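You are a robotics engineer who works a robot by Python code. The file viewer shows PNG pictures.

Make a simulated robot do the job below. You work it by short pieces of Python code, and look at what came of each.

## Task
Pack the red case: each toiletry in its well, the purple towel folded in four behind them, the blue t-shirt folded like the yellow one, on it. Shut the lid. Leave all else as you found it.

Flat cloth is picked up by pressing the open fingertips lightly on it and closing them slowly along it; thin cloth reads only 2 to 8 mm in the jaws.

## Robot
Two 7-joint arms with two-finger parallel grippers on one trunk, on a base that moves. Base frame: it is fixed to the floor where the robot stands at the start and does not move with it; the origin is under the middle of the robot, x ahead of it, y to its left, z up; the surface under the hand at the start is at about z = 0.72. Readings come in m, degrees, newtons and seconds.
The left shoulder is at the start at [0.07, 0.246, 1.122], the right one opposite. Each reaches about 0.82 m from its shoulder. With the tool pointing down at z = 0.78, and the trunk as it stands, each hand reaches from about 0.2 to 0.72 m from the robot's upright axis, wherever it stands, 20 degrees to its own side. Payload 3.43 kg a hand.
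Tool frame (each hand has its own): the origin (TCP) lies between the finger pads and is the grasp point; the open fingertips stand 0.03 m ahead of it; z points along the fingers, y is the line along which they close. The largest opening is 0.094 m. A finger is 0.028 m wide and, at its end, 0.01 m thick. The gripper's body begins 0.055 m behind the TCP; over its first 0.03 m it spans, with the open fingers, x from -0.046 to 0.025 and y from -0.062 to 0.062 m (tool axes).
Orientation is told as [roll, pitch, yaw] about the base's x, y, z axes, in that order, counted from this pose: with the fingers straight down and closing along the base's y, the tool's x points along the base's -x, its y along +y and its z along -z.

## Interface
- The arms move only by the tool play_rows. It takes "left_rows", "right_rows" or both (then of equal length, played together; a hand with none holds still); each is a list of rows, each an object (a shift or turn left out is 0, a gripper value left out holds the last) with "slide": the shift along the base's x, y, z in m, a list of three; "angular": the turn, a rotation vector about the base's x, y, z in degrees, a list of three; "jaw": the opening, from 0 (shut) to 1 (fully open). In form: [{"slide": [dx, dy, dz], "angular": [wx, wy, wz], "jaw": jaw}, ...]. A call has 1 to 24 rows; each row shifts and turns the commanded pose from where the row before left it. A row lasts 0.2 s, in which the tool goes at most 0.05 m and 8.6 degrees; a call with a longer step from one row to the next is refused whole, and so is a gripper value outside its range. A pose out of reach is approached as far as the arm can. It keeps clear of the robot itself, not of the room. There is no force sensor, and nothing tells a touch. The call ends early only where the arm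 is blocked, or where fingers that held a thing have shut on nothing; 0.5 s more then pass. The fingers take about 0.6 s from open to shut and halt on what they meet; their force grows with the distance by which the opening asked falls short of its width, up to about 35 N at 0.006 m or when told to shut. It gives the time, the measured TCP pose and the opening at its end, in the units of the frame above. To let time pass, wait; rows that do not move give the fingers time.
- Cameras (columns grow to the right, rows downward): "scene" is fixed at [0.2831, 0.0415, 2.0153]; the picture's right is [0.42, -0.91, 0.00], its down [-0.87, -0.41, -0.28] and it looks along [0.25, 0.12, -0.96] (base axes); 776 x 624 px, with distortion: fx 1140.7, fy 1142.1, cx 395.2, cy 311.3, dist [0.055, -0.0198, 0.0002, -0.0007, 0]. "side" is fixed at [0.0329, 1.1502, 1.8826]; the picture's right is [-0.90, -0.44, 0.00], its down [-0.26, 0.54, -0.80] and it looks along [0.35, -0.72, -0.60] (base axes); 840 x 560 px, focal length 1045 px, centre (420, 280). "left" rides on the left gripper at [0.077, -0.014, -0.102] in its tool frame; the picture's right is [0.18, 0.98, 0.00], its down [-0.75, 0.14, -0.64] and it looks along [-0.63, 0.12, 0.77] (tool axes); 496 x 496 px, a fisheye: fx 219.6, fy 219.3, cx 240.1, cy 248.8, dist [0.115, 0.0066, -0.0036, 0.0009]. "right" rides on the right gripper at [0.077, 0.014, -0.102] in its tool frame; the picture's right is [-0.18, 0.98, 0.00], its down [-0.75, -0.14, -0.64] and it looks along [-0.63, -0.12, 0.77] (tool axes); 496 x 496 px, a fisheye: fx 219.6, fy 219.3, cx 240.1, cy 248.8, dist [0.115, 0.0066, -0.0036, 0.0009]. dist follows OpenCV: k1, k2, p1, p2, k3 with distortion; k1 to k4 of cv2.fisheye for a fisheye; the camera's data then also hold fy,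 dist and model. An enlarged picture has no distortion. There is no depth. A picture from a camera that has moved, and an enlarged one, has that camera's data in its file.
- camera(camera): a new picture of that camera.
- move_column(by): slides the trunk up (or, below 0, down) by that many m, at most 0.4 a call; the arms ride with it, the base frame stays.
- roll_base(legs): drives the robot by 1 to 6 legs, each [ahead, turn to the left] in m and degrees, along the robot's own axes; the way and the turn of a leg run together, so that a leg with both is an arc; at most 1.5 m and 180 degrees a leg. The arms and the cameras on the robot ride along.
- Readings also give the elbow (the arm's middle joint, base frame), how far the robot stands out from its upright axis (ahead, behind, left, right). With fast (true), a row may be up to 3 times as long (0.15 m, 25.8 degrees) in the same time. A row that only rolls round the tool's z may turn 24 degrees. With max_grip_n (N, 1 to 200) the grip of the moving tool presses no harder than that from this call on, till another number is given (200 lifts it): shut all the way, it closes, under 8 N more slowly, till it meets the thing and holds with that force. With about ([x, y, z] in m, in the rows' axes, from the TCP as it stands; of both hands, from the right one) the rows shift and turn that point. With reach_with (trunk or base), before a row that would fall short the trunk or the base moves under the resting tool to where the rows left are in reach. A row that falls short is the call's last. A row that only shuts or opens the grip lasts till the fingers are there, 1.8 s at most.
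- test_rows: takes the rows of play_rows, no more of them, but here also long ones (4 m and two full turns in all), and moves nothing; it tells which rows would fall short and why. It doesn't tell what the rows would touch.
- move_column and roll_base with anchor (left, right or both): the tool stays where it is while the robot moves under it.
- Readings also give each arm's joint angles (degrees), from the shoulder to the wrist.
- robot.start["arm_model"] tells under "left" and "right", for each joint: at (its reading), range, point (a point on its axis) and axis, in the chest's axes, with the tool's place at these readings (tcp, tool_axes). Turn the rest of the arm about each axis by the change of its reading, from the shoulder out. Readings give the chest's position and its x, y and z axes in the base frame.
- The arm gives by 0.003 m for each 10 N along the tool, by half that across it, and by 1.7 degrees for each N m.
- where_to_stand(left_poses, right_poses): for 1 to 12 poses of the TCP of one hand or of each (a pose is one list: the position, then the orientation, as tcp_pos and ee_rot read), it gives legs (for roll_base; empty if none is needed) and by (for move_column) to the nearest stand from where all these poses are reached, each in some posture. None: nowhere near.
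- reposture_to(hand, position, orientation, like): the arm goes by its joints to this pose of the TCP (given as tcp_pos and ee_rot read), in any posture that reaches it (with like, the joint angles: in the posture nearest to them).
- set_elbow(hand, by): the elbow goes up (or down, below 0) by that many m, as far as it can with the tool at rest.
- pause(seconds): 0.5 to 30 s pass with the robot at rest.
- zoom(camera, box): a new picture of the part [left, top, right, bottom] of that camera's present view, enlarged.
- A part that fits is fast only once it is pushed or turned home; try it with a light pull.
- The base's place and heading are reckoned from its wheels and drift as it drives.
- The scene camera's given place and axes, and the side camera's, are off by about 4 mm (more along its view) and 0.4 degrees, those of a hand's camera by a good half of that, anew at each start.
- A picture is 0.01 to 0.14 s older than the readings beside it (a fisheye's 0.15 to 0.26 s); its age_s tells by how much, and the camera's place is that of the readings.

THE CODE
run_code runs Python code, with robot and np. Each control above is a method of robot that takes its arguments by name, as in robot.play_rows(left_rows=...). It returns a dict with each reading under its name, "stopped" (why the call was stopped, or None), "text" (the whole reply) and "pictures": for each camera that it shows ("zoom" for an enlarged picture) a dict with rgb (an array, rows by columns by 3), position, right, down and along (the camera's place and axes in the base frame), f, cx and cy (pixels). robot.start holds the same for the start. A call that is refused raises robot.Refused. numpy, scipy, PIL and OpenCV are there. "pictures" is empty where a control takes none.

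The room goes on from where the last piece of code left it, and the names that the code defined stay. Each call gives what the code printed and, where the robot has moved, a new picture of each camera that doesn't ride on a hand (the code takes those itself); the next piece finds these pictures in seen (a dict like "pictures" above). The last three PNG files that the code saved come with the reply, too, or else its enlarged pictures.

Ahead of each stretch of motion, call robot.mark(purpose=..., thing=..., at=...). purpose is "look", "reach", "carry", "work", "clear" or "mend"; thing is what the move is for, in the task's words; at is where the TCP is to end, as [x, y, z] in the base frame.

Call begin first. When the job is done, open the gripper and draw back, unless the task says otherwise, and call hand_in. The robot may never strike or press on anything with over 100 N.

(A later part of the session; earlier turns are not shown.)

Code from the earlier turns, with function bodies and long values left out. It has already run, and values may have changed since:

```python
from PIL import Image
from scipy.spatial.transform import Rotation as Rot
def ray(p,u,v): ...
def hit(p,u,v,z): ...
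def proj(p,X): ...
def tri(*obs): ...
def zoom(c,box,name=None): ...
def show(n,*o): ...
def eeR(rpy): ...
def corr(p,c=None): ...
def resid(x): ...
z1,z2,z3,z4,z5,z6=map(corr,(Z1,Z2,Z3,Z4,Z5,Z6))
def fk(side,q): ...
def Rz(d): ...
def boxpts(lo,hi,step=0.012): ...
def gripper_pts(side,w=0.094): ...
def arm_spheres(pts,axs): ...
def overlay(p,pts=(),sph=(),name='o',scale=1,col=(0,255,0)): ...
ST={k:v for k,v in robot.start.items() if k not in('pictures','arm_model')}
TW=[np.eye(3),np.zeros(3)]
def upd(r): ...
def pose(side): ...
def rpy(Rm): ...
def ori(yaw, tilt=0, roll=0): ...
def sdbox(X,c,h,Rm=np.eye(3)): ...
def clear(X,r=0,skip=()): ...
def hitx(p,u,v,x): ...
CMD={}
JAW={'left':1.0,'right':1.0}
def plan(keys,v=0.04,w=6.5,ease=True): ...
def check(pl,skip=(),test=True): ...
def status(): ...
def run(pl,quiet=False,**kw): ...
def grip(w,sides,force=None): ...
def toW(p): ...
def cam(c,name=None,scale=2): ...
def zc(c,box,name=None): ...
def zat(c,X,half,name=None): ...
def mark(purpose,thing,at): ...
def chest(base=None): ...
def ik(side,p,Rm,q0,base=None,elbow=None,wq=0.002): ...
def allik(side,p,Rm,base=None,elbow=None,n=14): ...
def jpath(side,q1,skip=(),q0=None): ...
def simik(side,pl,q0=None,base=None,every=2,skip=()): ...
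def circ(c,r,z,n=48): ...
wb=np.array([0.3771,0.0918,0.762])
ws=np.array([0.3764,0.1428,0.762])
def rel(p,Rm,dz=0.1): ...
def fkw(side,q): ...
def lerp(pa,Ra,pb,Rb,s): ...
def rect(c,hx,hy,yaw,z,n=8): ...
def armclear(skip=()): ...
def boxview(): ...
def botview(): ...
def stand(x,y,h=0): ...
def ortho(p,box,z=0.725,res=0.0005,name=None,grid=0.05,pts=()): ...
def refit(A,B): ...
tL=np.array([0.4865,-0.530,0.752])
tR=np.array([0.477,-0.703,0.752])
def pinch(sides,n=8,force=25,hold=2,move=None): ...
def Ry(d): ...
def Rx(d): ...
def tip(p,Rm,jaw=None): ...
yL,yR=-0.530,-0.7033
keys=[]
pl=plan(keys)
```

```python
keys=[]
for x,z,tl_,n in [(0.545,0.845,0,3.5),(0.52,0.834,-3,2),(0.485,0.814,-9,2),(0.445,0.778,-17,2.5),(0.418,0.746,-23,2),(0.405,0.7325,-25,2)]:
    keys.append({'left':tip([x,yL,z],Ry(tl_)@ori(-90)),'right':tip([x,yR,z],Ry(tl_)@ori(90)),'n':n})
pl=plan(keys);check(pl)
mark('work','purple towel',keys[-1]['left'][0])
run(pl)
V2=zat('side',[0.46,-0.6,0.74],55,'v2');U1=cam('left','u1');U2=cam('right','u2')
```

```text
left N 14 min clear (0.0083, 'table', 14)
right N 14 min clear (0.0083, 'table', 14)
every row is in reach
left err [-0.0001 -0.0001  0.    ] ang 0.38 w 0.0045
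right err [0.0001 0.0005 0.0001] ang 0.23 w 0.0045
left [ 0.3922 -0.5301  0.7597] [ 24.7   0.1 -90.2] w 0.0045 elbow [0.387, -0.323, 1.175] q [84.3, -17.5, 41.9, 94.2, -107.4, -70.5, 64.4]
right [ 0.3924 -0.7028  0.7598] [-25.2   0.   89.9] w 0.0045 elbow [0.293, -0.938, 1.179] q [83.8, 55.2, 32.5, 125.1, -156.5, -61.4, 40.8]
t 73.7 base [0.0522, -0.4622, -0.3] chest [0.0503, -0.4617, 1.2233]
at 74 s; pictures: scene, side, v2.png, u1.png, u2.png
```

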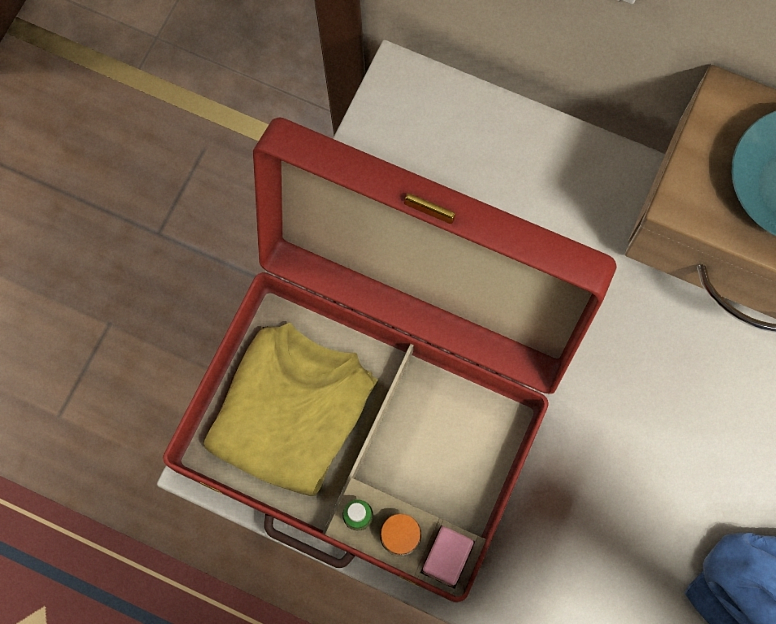

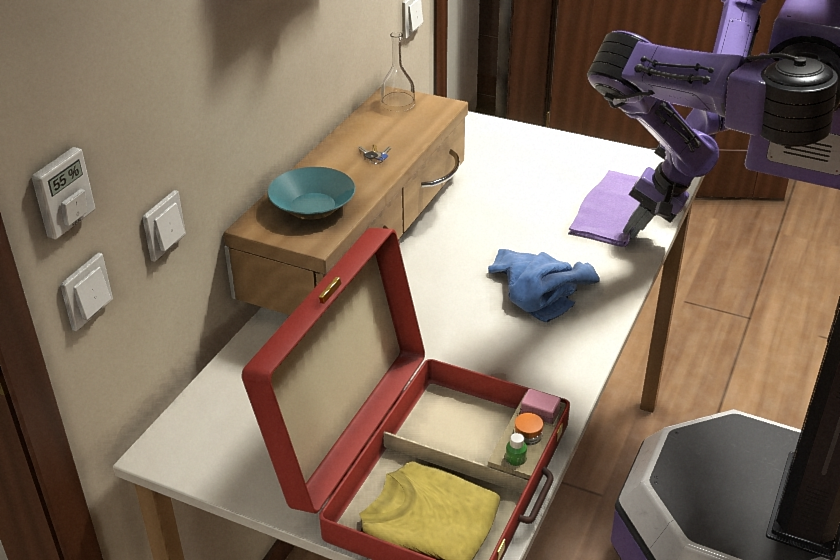

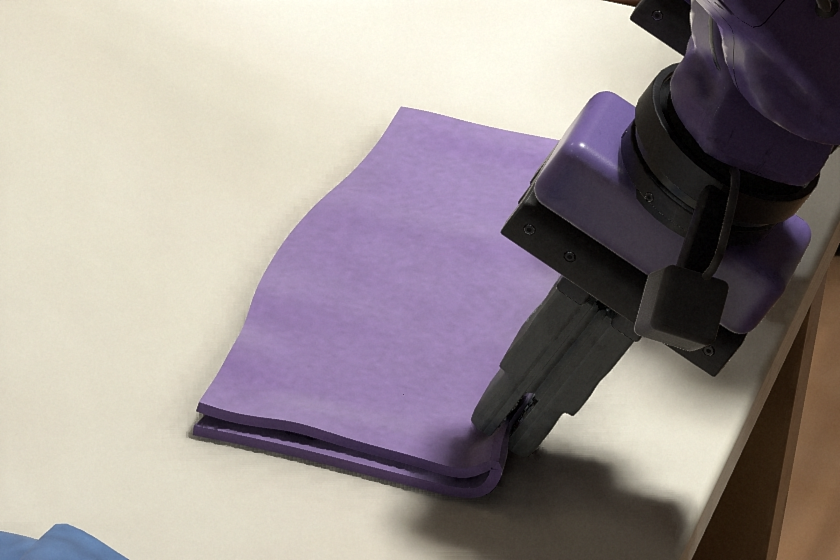

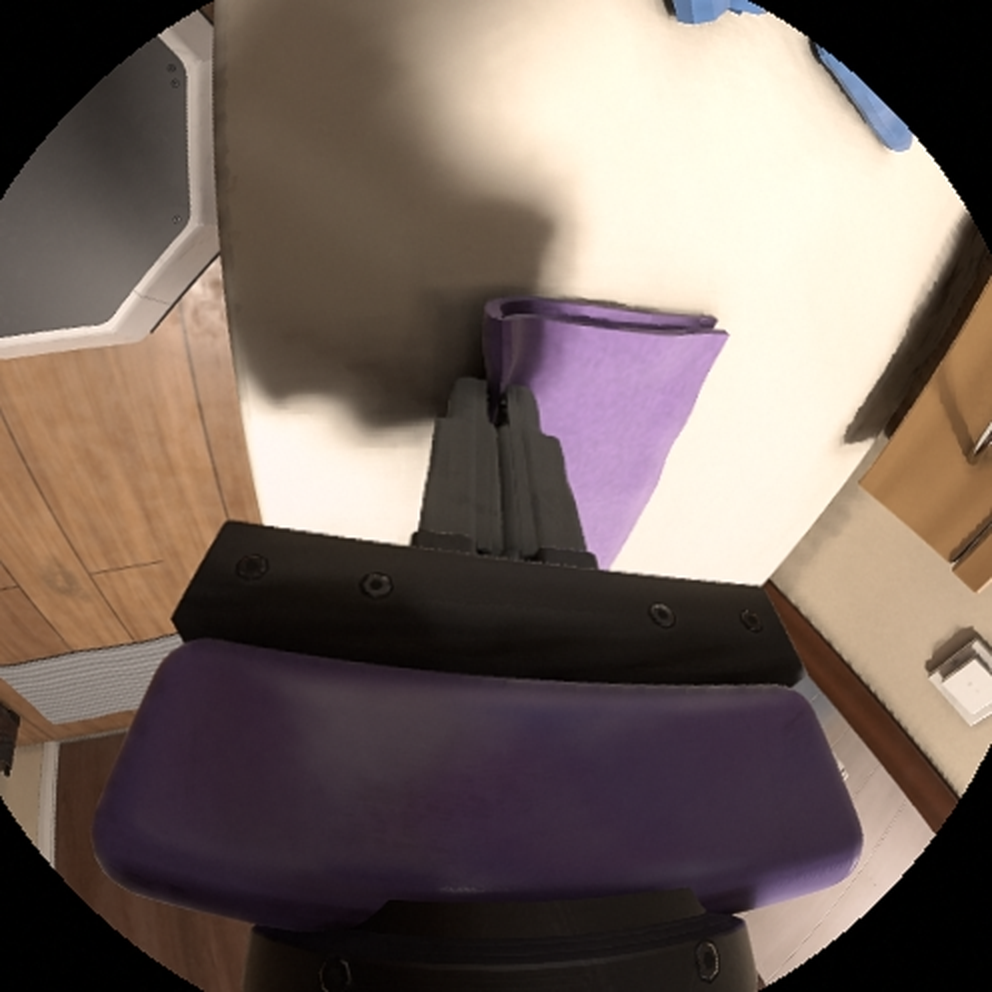

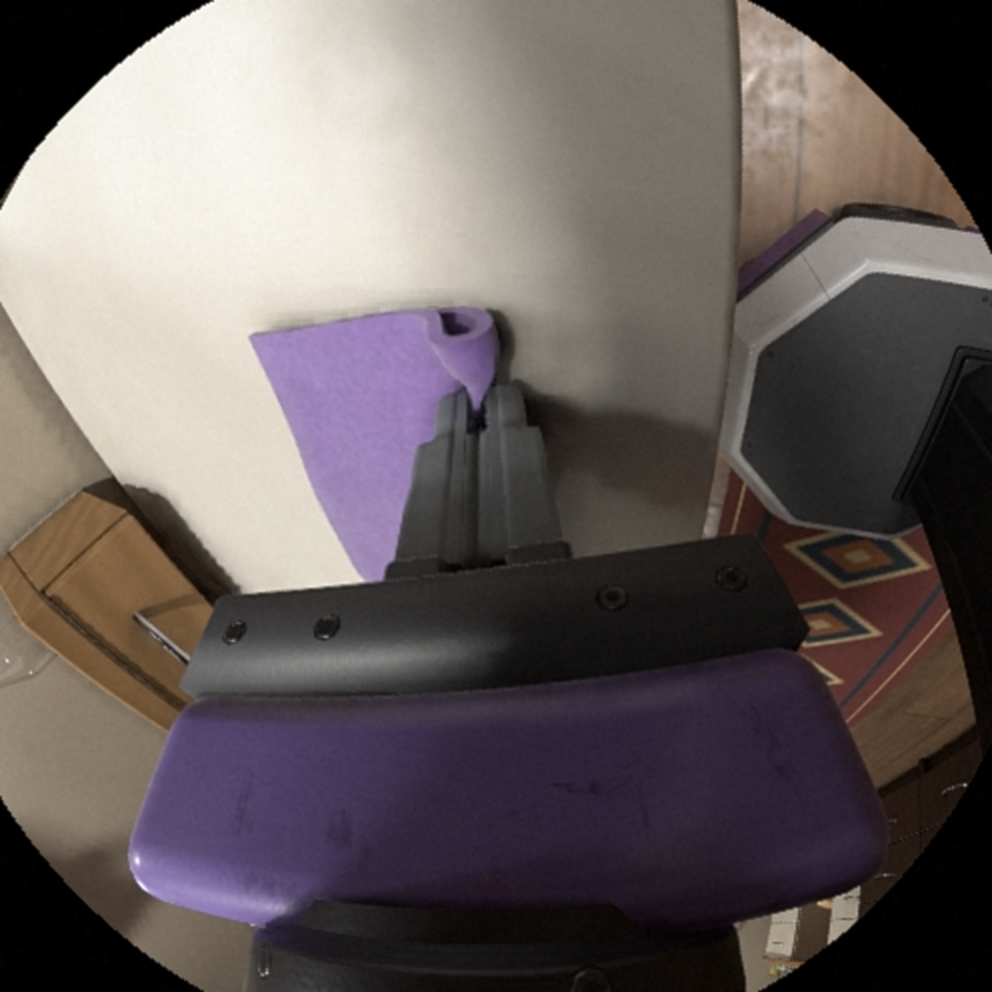

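```python
cl,cr=CMD['left'][0],CMD['right'][0];d=np.array([-0.42,0,0.906])
mark('clear','purple towel',cl+d*0.04)
run(plan([{'left':(cl+d*0.004,None,0.018),'right':(cr+d*0.004,None,0.018),'n':3},{'left':(cl+d*0.035,None,0.024),'right':(cr+d*0.035,None,0.024),'n':2}]),quiet=True)
mark('reach','purple towel',[0.46,-0.617,0.755])
pl=plan([{'left':([0.42,-0.56,0.83],Ry(-10)@ori(-50),0.045),'right':([0.42,-0.77,0.86],Ry(-10)@ori(75),0.035)},{'left':([0.457,-0.612,0.83],ori(-3),0.056),'right':([0.45,-0.83,0.92],ori(60),0.04)}],w=7.5);check(pl);run(pl)
U1=cam('left','u1');U2=cam('right');V1=zc('side',[515,130,695,265],'v1')
box=(0.33,0.60,-0.79,-0.44)
Image.fromarray(np.hstack([ortho(U1,box,z=0.73,res=0.0006),ortho(U2,box,z=0.73,res=0.0006),ortho(V1,box,z=0.73,res=0.0006)])).save('o1.png')
```

```text
left N 15 min clear (0.0349, 'table', 0)
right N 15 min clear (0.0349, 'table', 0)
every row is in reach
left err [-0.0004  0.0001 -0.0004] ang 0.22 w 0.0563
right err [ 0.0003  0.0004 -0.0004] ang 0.2 w 0.0384
left [ 0.4566 -0.6119  0.8296] [ 0.2 -0.1 -3. ] w 0.0563 elbow [0.384, -0.314, 1.147] q [76.3, -14.2, 68.2, 66.4, -72.5, -80.7, 104.9]
right [ 0.4503 -0.8296  0.9196] [ 0.   0.2 60. ] w 0.0384 elbow [0.175, -0.993, 1.245] q [139.0, 81.0, 18.2, 120.6, -73.8, -78.9, -1.6]
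t 79.0 base [0.0522, -0.4622, -0.3] chest [0.0503, -0.462, 1.2227]
at 79 s; pictures: scene, side, u1.png, v1.png, o1.png
```

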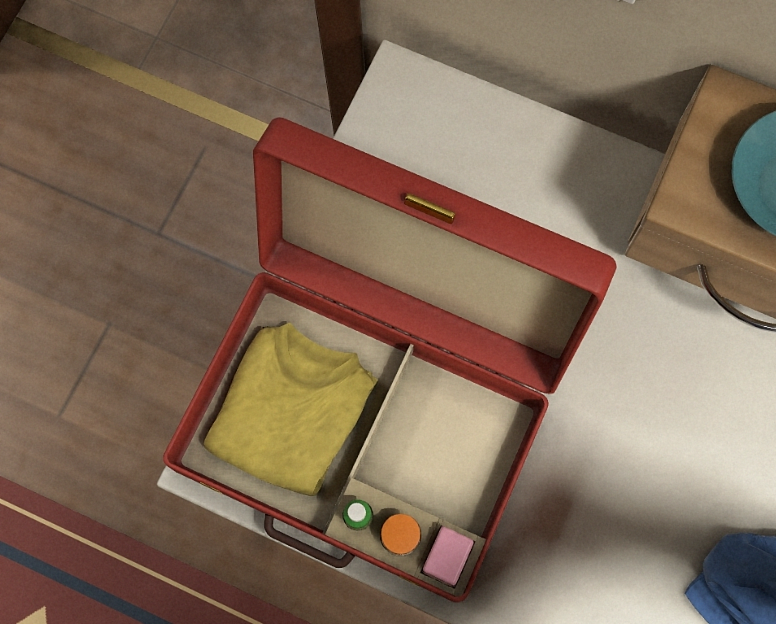

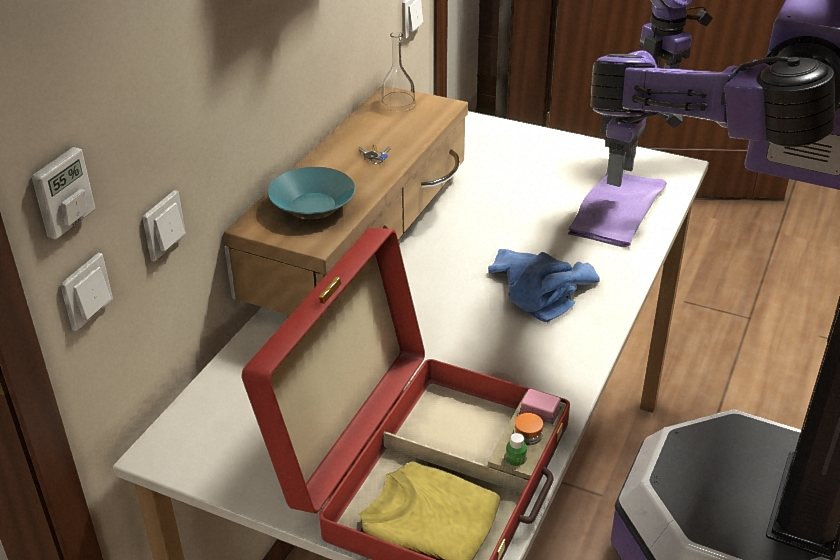

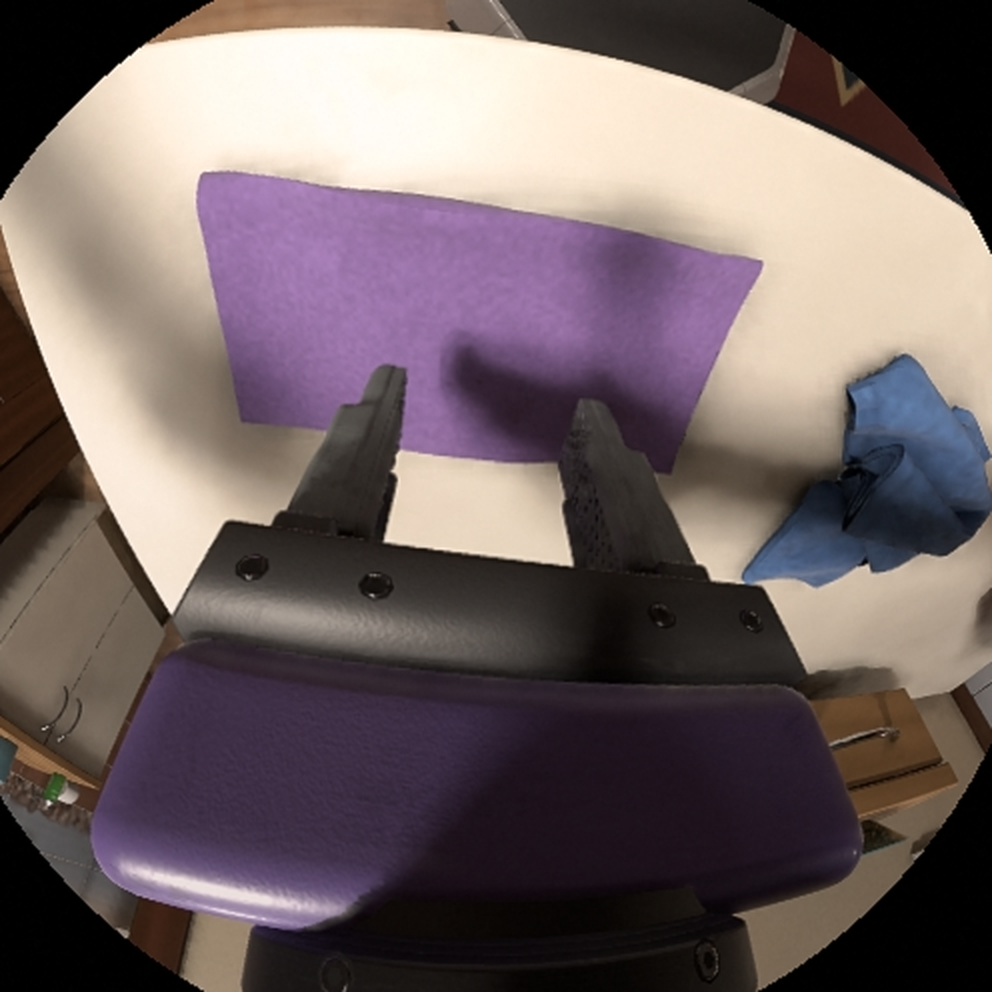

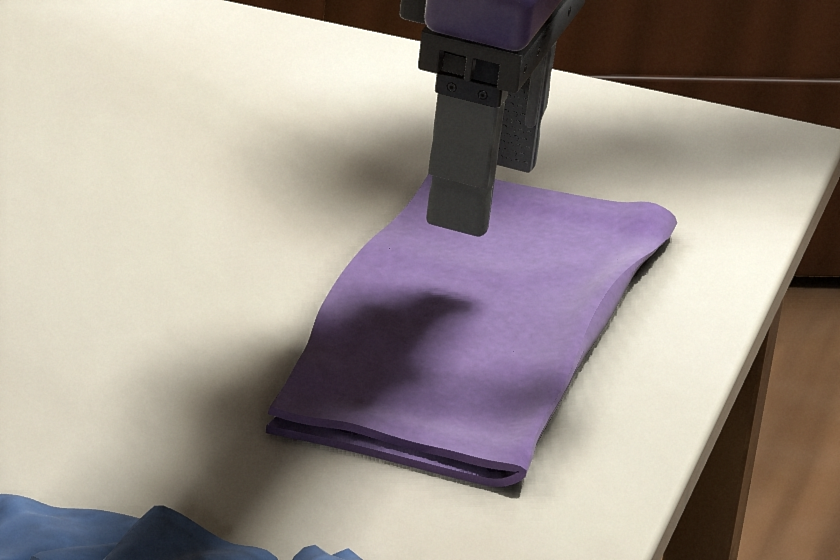

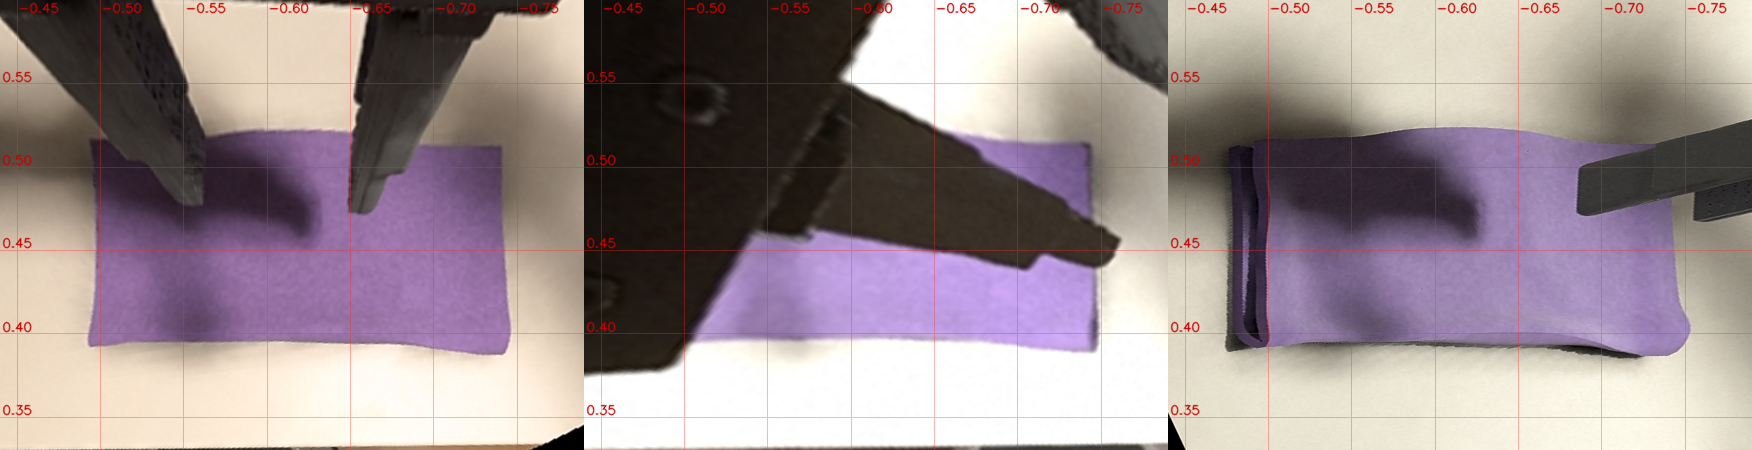

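```python
T6=zat('left',[0.5,-0.36,0.74],65);Image.fromarray(T6['rgb']).resize((992,992),Image.LANCZOS).save('t6.png')
t2=np.array([0.455,-0.619,0.754])
mark('reach','purple towel',t2)
run(plan([{'left':(t2+[0,0,0.02],ori(-0.7),0.058)},{'left':(t2,),'n':2.5}]))
mark('work','purple towel',t2)
pinch(['left'],n=9,force=30)
V2=zat('side',[0.46,-0.62,0.74],45,'v2');U1=zat('left',t2-[0,0,0.03],130,'u1')
```

```text
left err [-0.0004 -0.0003  0.0029] ang 0.1 w 0.0563
left [ 0.4546 -0.6193  0.7569] [ 0.   0.1 -0.7] w 0.0563 elbow [0.354, -0.343, 1.103] q [65.8, -20.6, 63.7, 50.3, -77.0, -74.0, 98.4]
right [ 0.4496 -0.8292  0.9201] [ 0.   0.2 60. ] w 0.0384 elbow [0.175, -0.993, 1.245] q [139.1, 81.0, 18.2, 120.7, -73.8, -79.1, -1.6]
t 80.2 base [0.0522, -0.4622, -0.3] chest [0.0494, -0.4615, 1.2224]
pinch None [(0.0128, array([ 0.4547, -0.6196,  0.7567]))]
at 84 s; pictures: scene, side, t6.png, v2.png, u1.png
```

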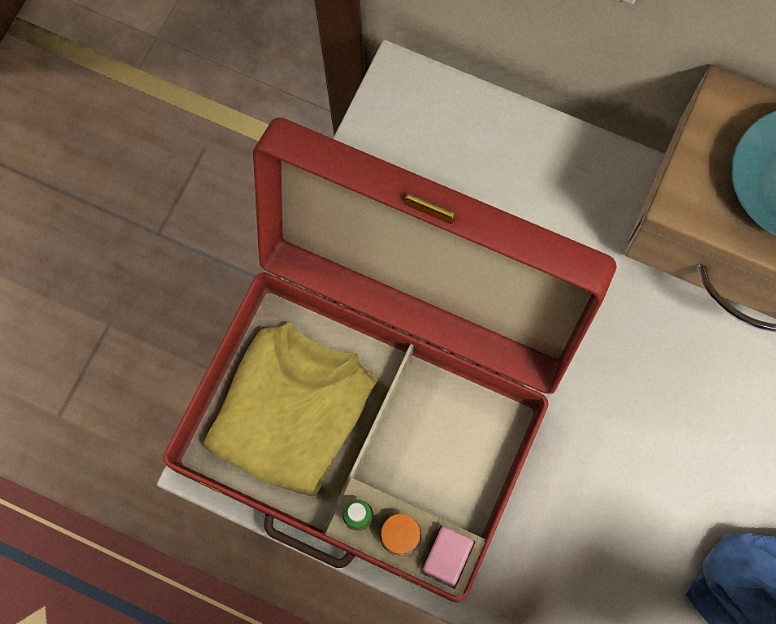

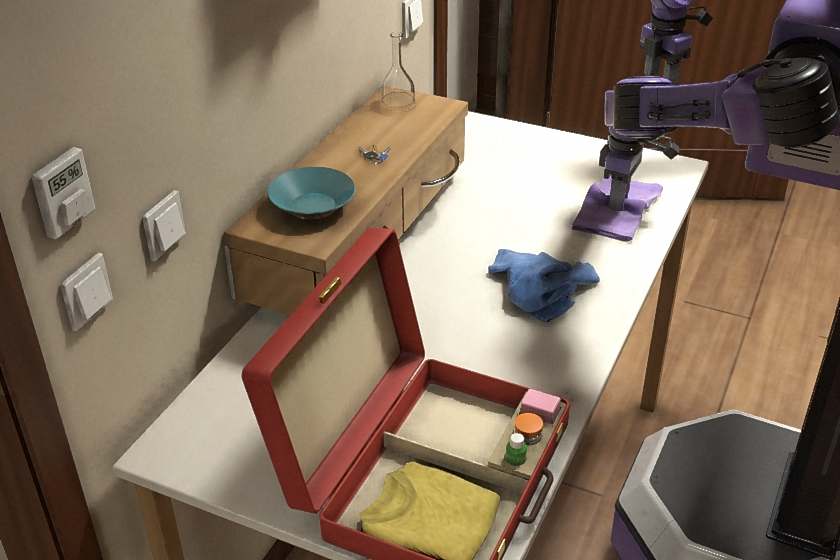

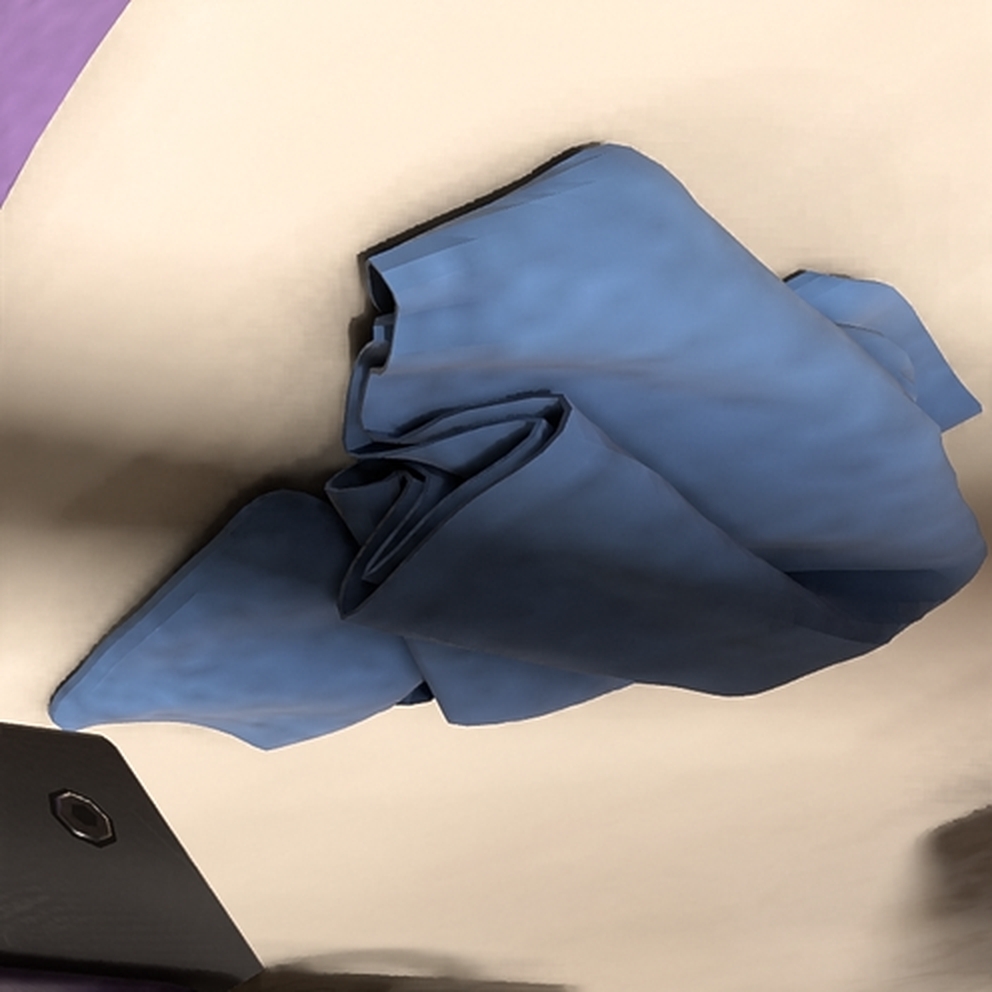

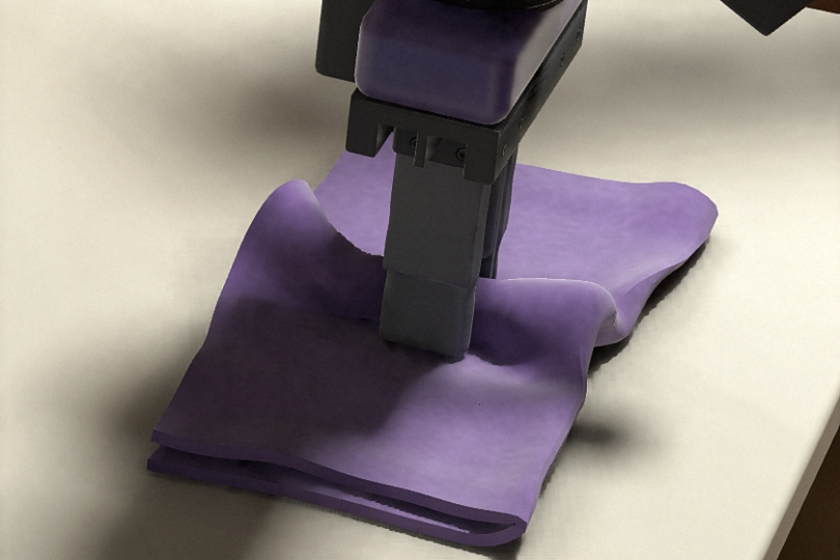

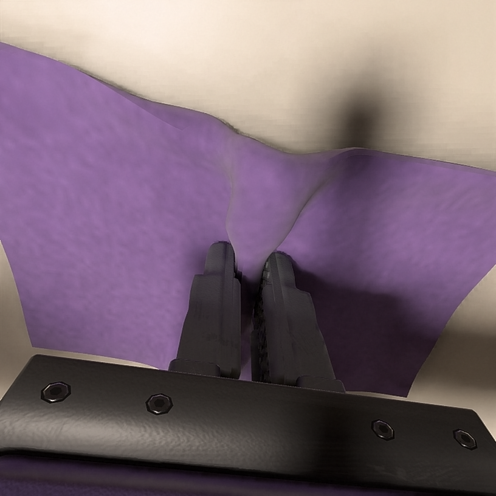

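```python
mark('carry','purple towel',[0.494,0.135,0.772])
run(plan([{'left':(t2+[0,0,0.10],),'v':0.02},{'left':(t2+[0.005,0.03,0.17],),'v':0.025}]))
V2=zat('side',[0.46,-0.59,0.85],55,'v2');U1=cam('left','u1');U2=cam('right','u2')
```

```text
left err [ 0.0001 -0.0004  0.0003] ang 0.25 w 0.0126
left [ 0.4601 -0.5894  0.9243] [ 0.2  0.1 -0.8] w 0.0126 elbow [0.405, -0.276, 1.206] q [87.9, -6.2, 74.0, 81.1, -63.7, -88.4, 113.1]
right [ 0.4502 -0.8298  0.9195] [ 0.   0.2 60. ] w 0.0384 elbow [0.176, -0.993, 1.248] q [138.6, 80.7, 18.2, 120.5, -74.0, -78.4, -1.7]
t 86.7 base [0.0522, -0.4622, -0.3] chest [0.0503, -0.4622, 1.2244]
at 88 s; pictures: scene, side, v2.png, u1.png, u2.png
```

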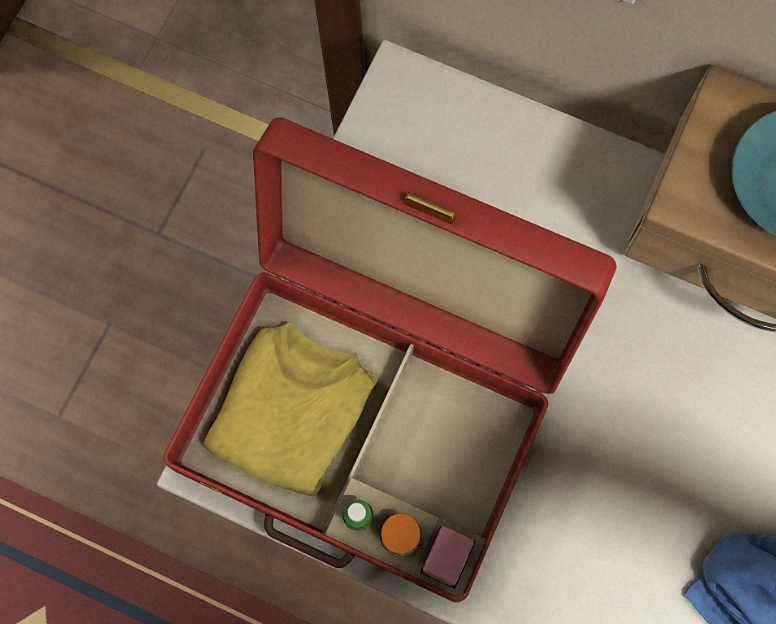

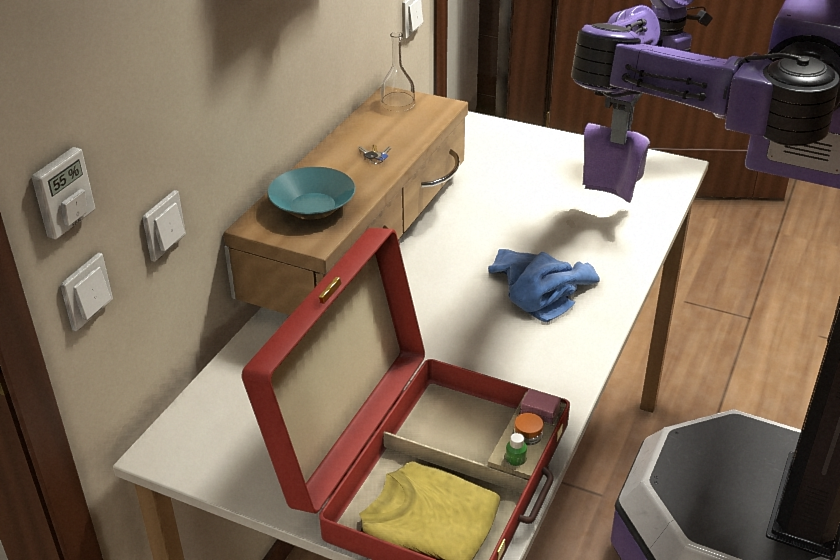

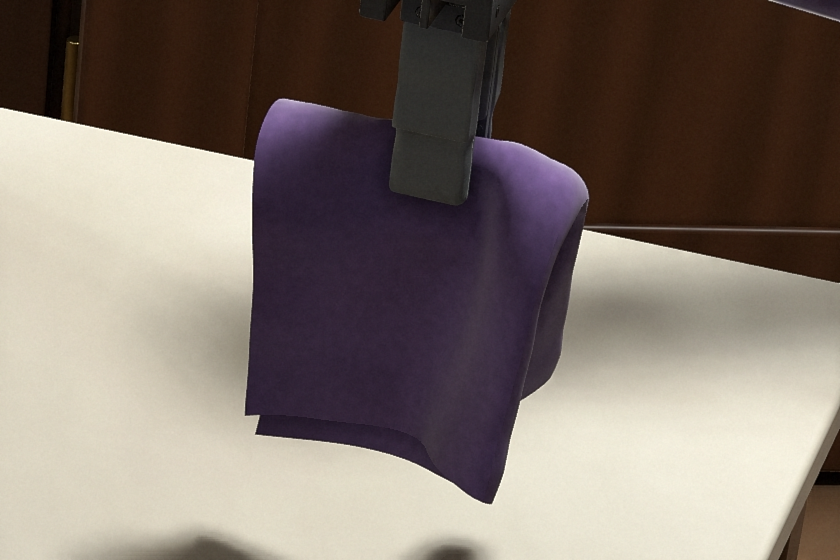

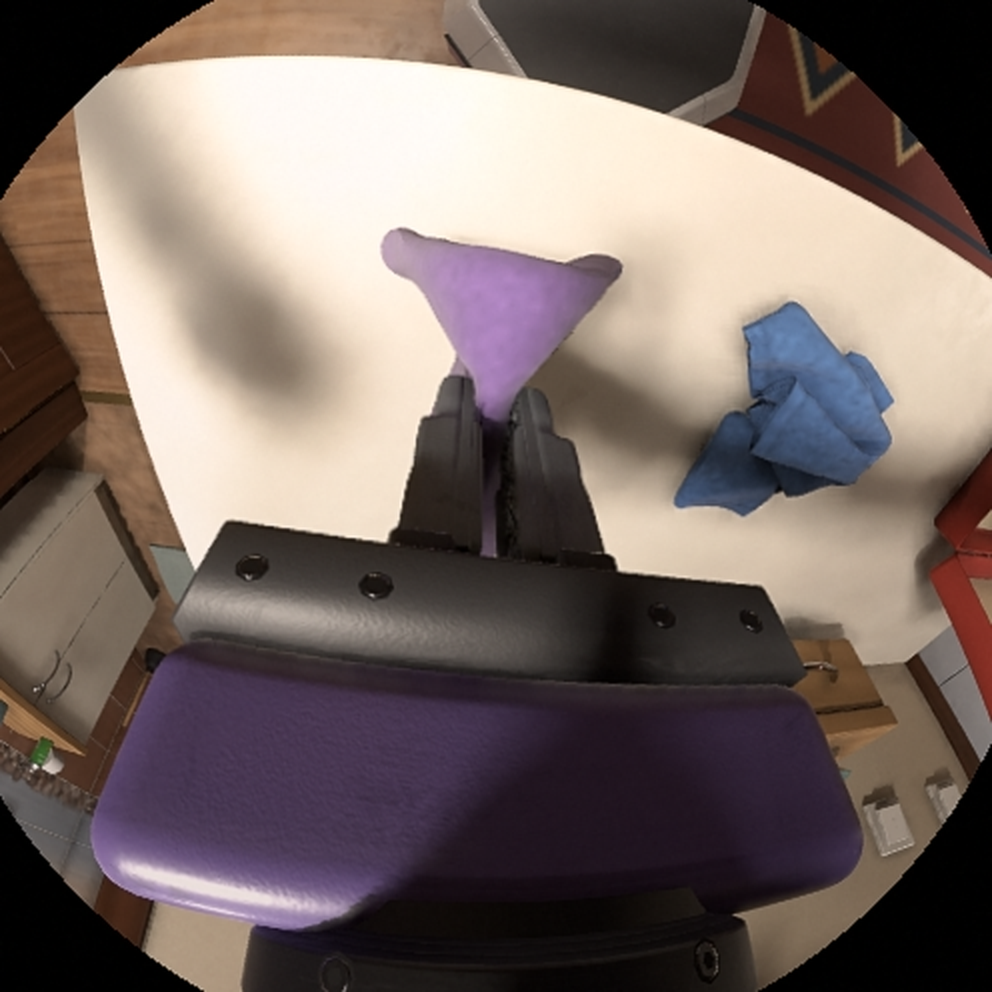

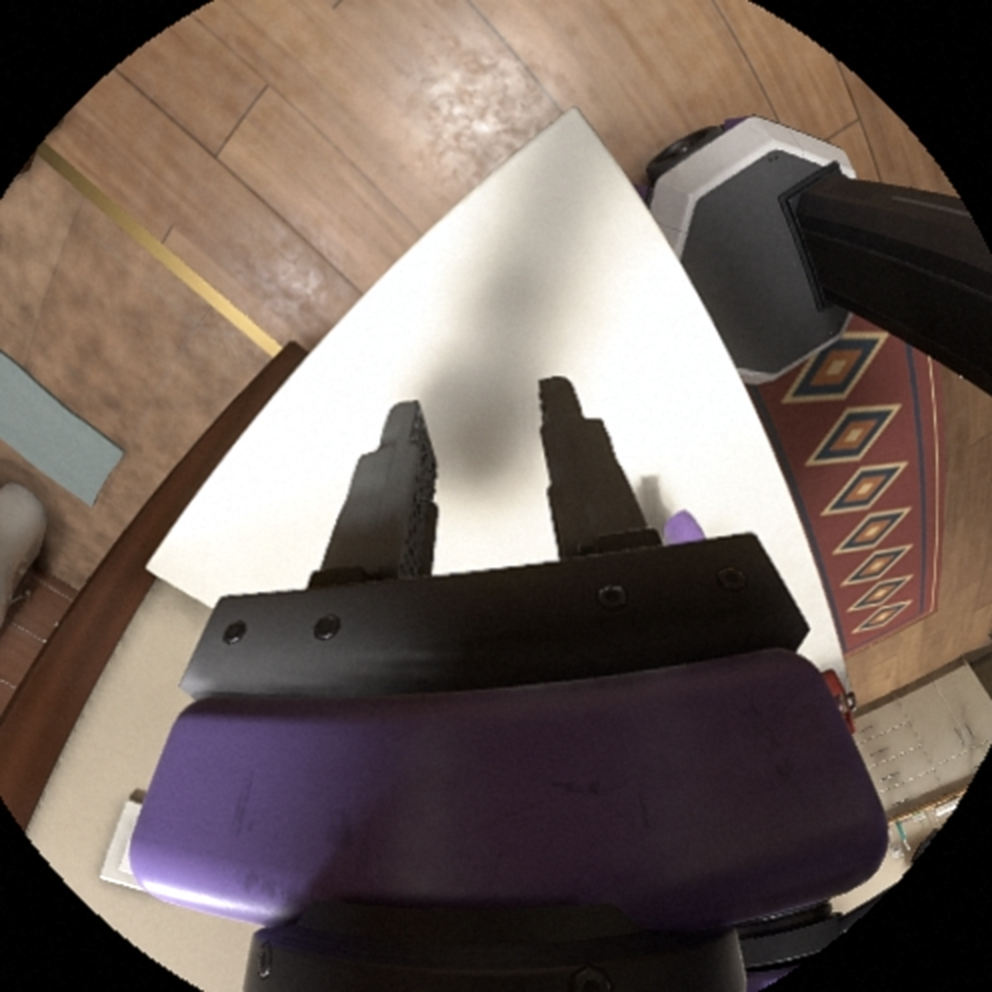

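```python
F1=zat('scene',[0.5,0.09,0.74],105,'f1');F2=zat('side',[0.5,0.09,0.75],62,'f2')
show('floor BR',(z2,690,236),(z3,487,270))
for n,(u,v) in dict(a=(617,265),b=(388,243)).items(): print([hit(U1,u/2,v/2,z) for z in (0.79,0.81)])
print(tri((U1,617/2,265/2),(V2,491,502)))
```

```text
floor BR [0.5741 0.0172 0.7245] [0.0017, 0.0017]
[array([ 0.4164, -0.5287,  0.79  ]), array([ 0.4139, -0.5352,  0.81  ])]
[array([ 0.4263, -0.6442,  0.79  ]), array([ 0.423 , -0.6408,  0.81  ])]
(array([ 0.413 , -0.5318,  0.7983]), [0.0023, 0.0023])
at 88 s; pictures: f1.png, f2.png
```

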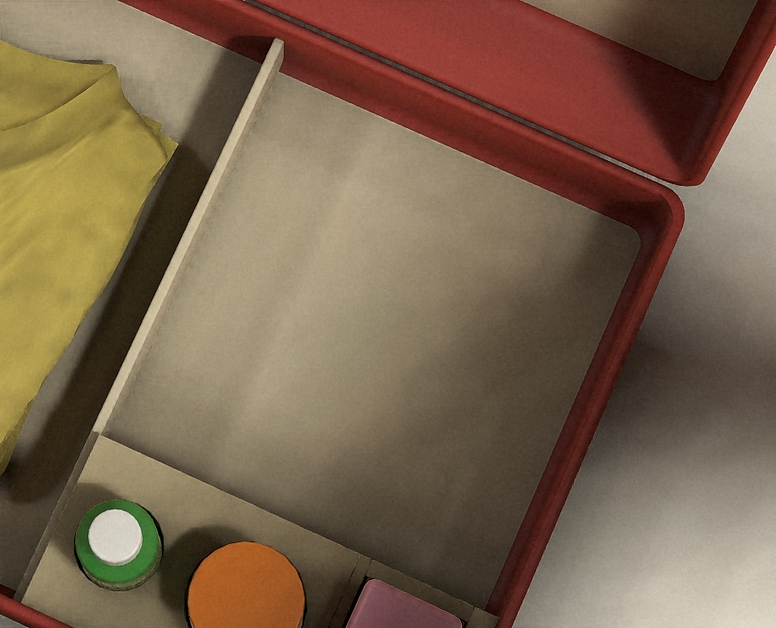

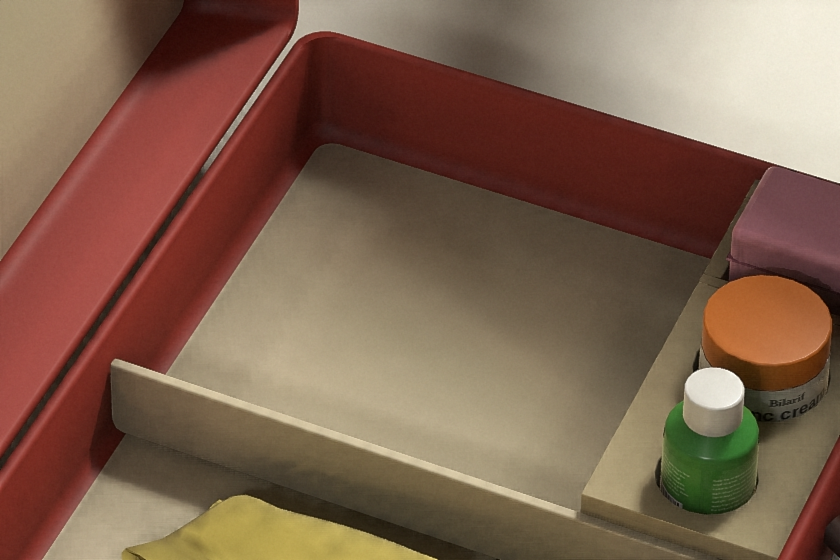

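```python
R0=ori(0.8)
pl=plan([{'left':tip([0.48,-0.40,0.905],R0)},{'left':tip([0.49,-0.19,0.895],R0)},{'left':tip([0.491,-0.085,0.852],R0),'v':0.03}],v=0.04);check(pl);run(pl)
F1=zat('scene',pose('left')[0],90);p,Rm=pose('left');h=ST['left_width']/2
FP=np.array([[x,y,.03] for x in(-.014,.014) for y in (-h-.01,-h,h,h+.01)])@Rm.T+p
overlay(F1,FP,name='o1');F2=zat('side',p-[0,0,0.06],60);overlay(F2,FP,name='o2')
U1=cam('left');overlay(U1,np.vstack([circ(wb,0.0205,0.787),rect([0.461,0.184],0.122,0.181,0.8,0.77,30),circ(ws,0.0095,0.802)]),name='o3',scale=2)
```

```text
left N 15 min clear (0.0999, 'lid', 15)
every row is in reach
left err [0.0003 0.0003 0.0003] ang 0.29 w 0.0126
left [ 0.4913 -0.0847  0.8823] [0.2 0.  0.6] w 0.0126 elbow [0.212, 0.061, 1.213] q [92.6, 77.2, 62.0, 110.9, -77.2, -78.1, 58.7]
right [ 0.4502 -0.8293  0.9198] [ 0.   0.2 60. ] w 0.0384 elbow [0.174, -0.994, 1.241] q [137.2, 81.8, 20.4, 120.7, -74.0, -79.9, -1.3]
t 91.1 base [0.0522, -0.4622, -0.3] chest [0.0502, -0.4616, 1.2226]
at 92 s; pictures: scene, side, o1.png, o2.png, o3.png
```

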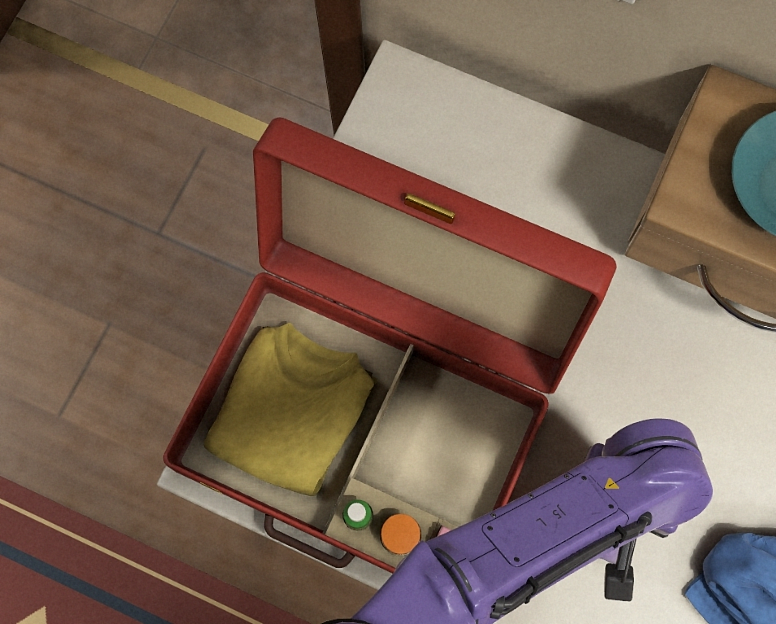

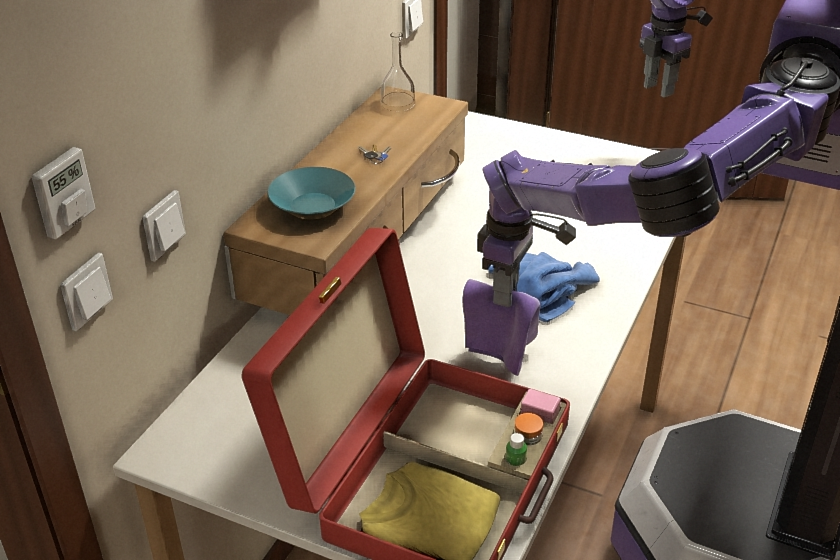

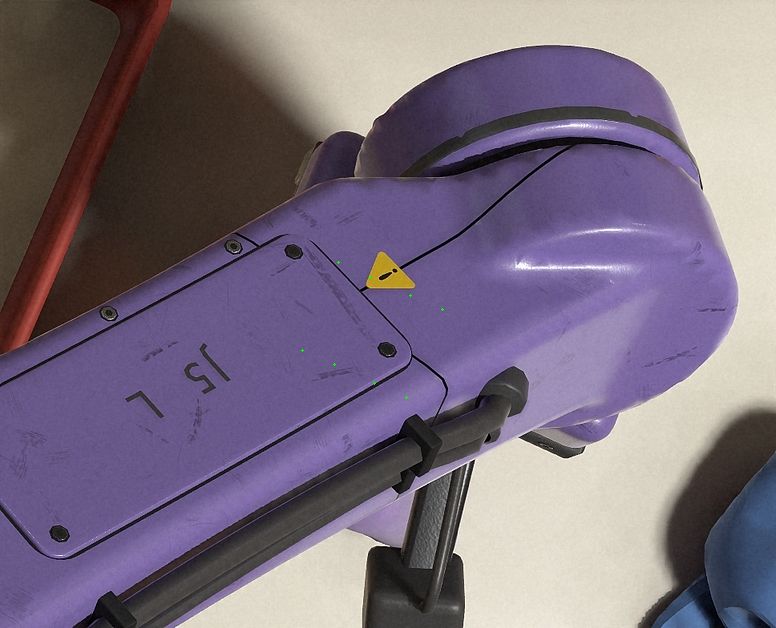

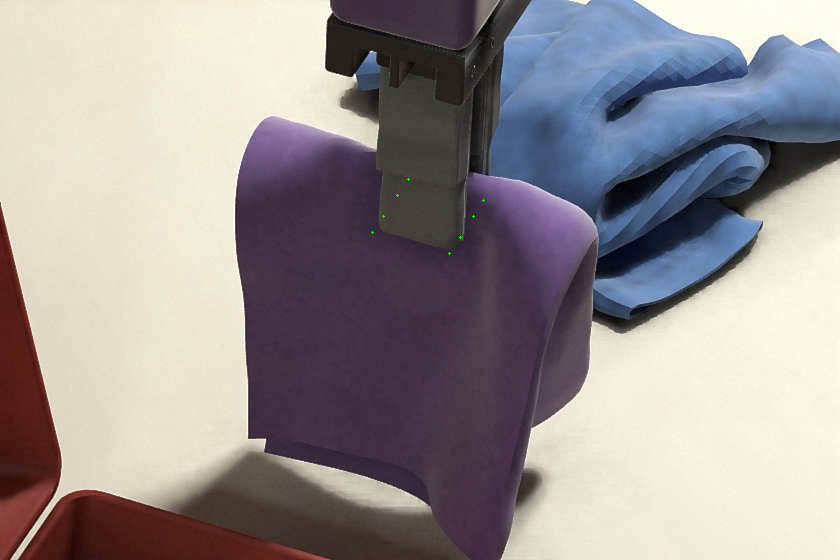

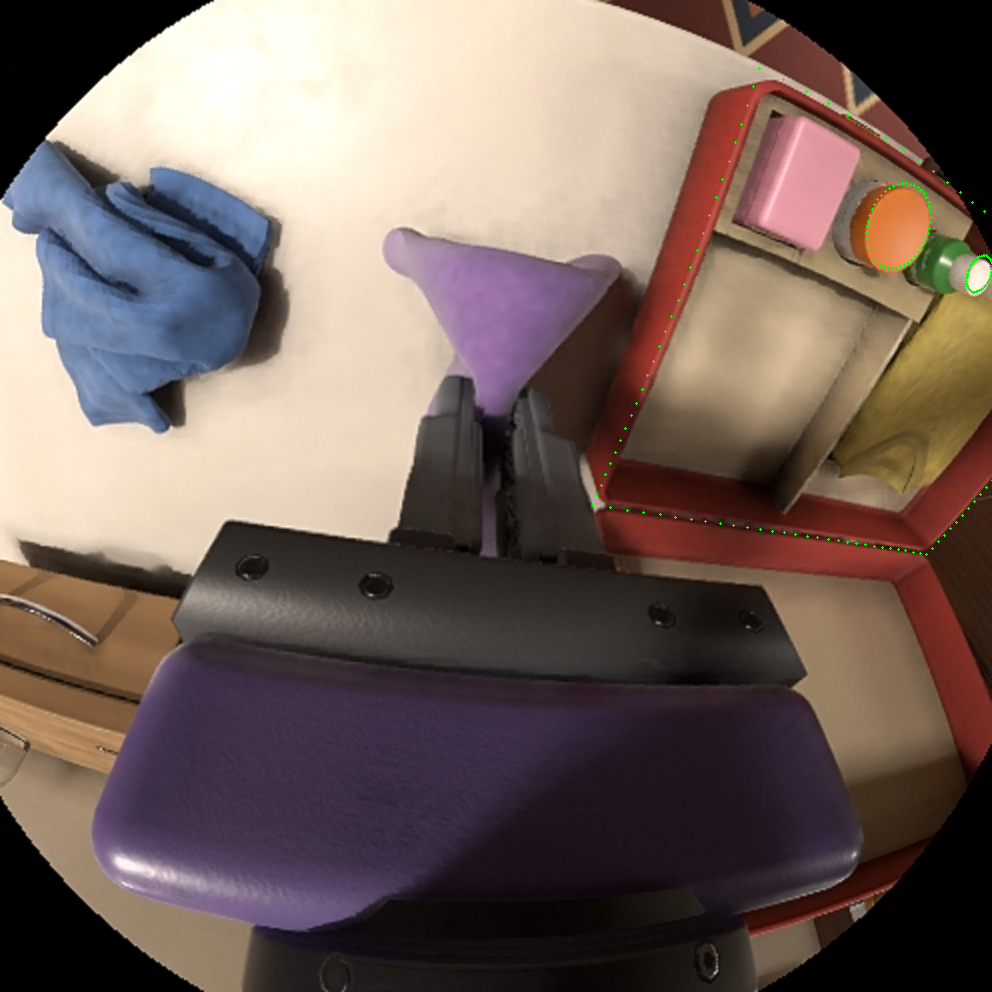

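```python
xh=0.492
pl=plan([{'left':tip([xh,-0.045,0.836],R0)},{'left':tip([xh,0.005,0.815],Rx(-3)@R0)},{'left':tip([xh,0.07,0.783],Rx(-8)@R0)}],v=0.02);check(pl);print(pl['poses']['left'][-1][1][:,2]);run(pl)
F2=zat('side',[0.49,0.05,0.77],62,'f2');U1=zat('left',[0.49,0.04,0.77],130,'u1');F1=zat('scene',[0.49,0.05,0.77],110,'f1')
```

```text
left N 9 min clear (0.0116, 'case', 9)
every row is in reach
[ 0.     -0.1392 -0.9903]
left err [ 0.0002 -0.0001  0.0004] ang 0.39 w 0.0125
left [0.4922 0.0741 0.8131] [-7.9 -0.1  0.5] w 0.0125 elbow [0.203, 0.062, 1.196] q [80.9, 78.4, 62.6, 79.2, -57.4, -63.5, 12.0]
right [ 0.4502 -0.8293  0.9197] [ 0.   0.2 60. ] w 0.0384 elbow [0.174, -0.993, 1.243] q [138.5, 81.4, 18.9, 120.7, -73.8, -79.4, -1.5]
t 94.2 base [0.0522, -0.4622, -0.3] chest [0.0503, -0.4616, 1.2223]
at 94 s; pictures: scene, side, f2.png, u1.png, f1.png
```

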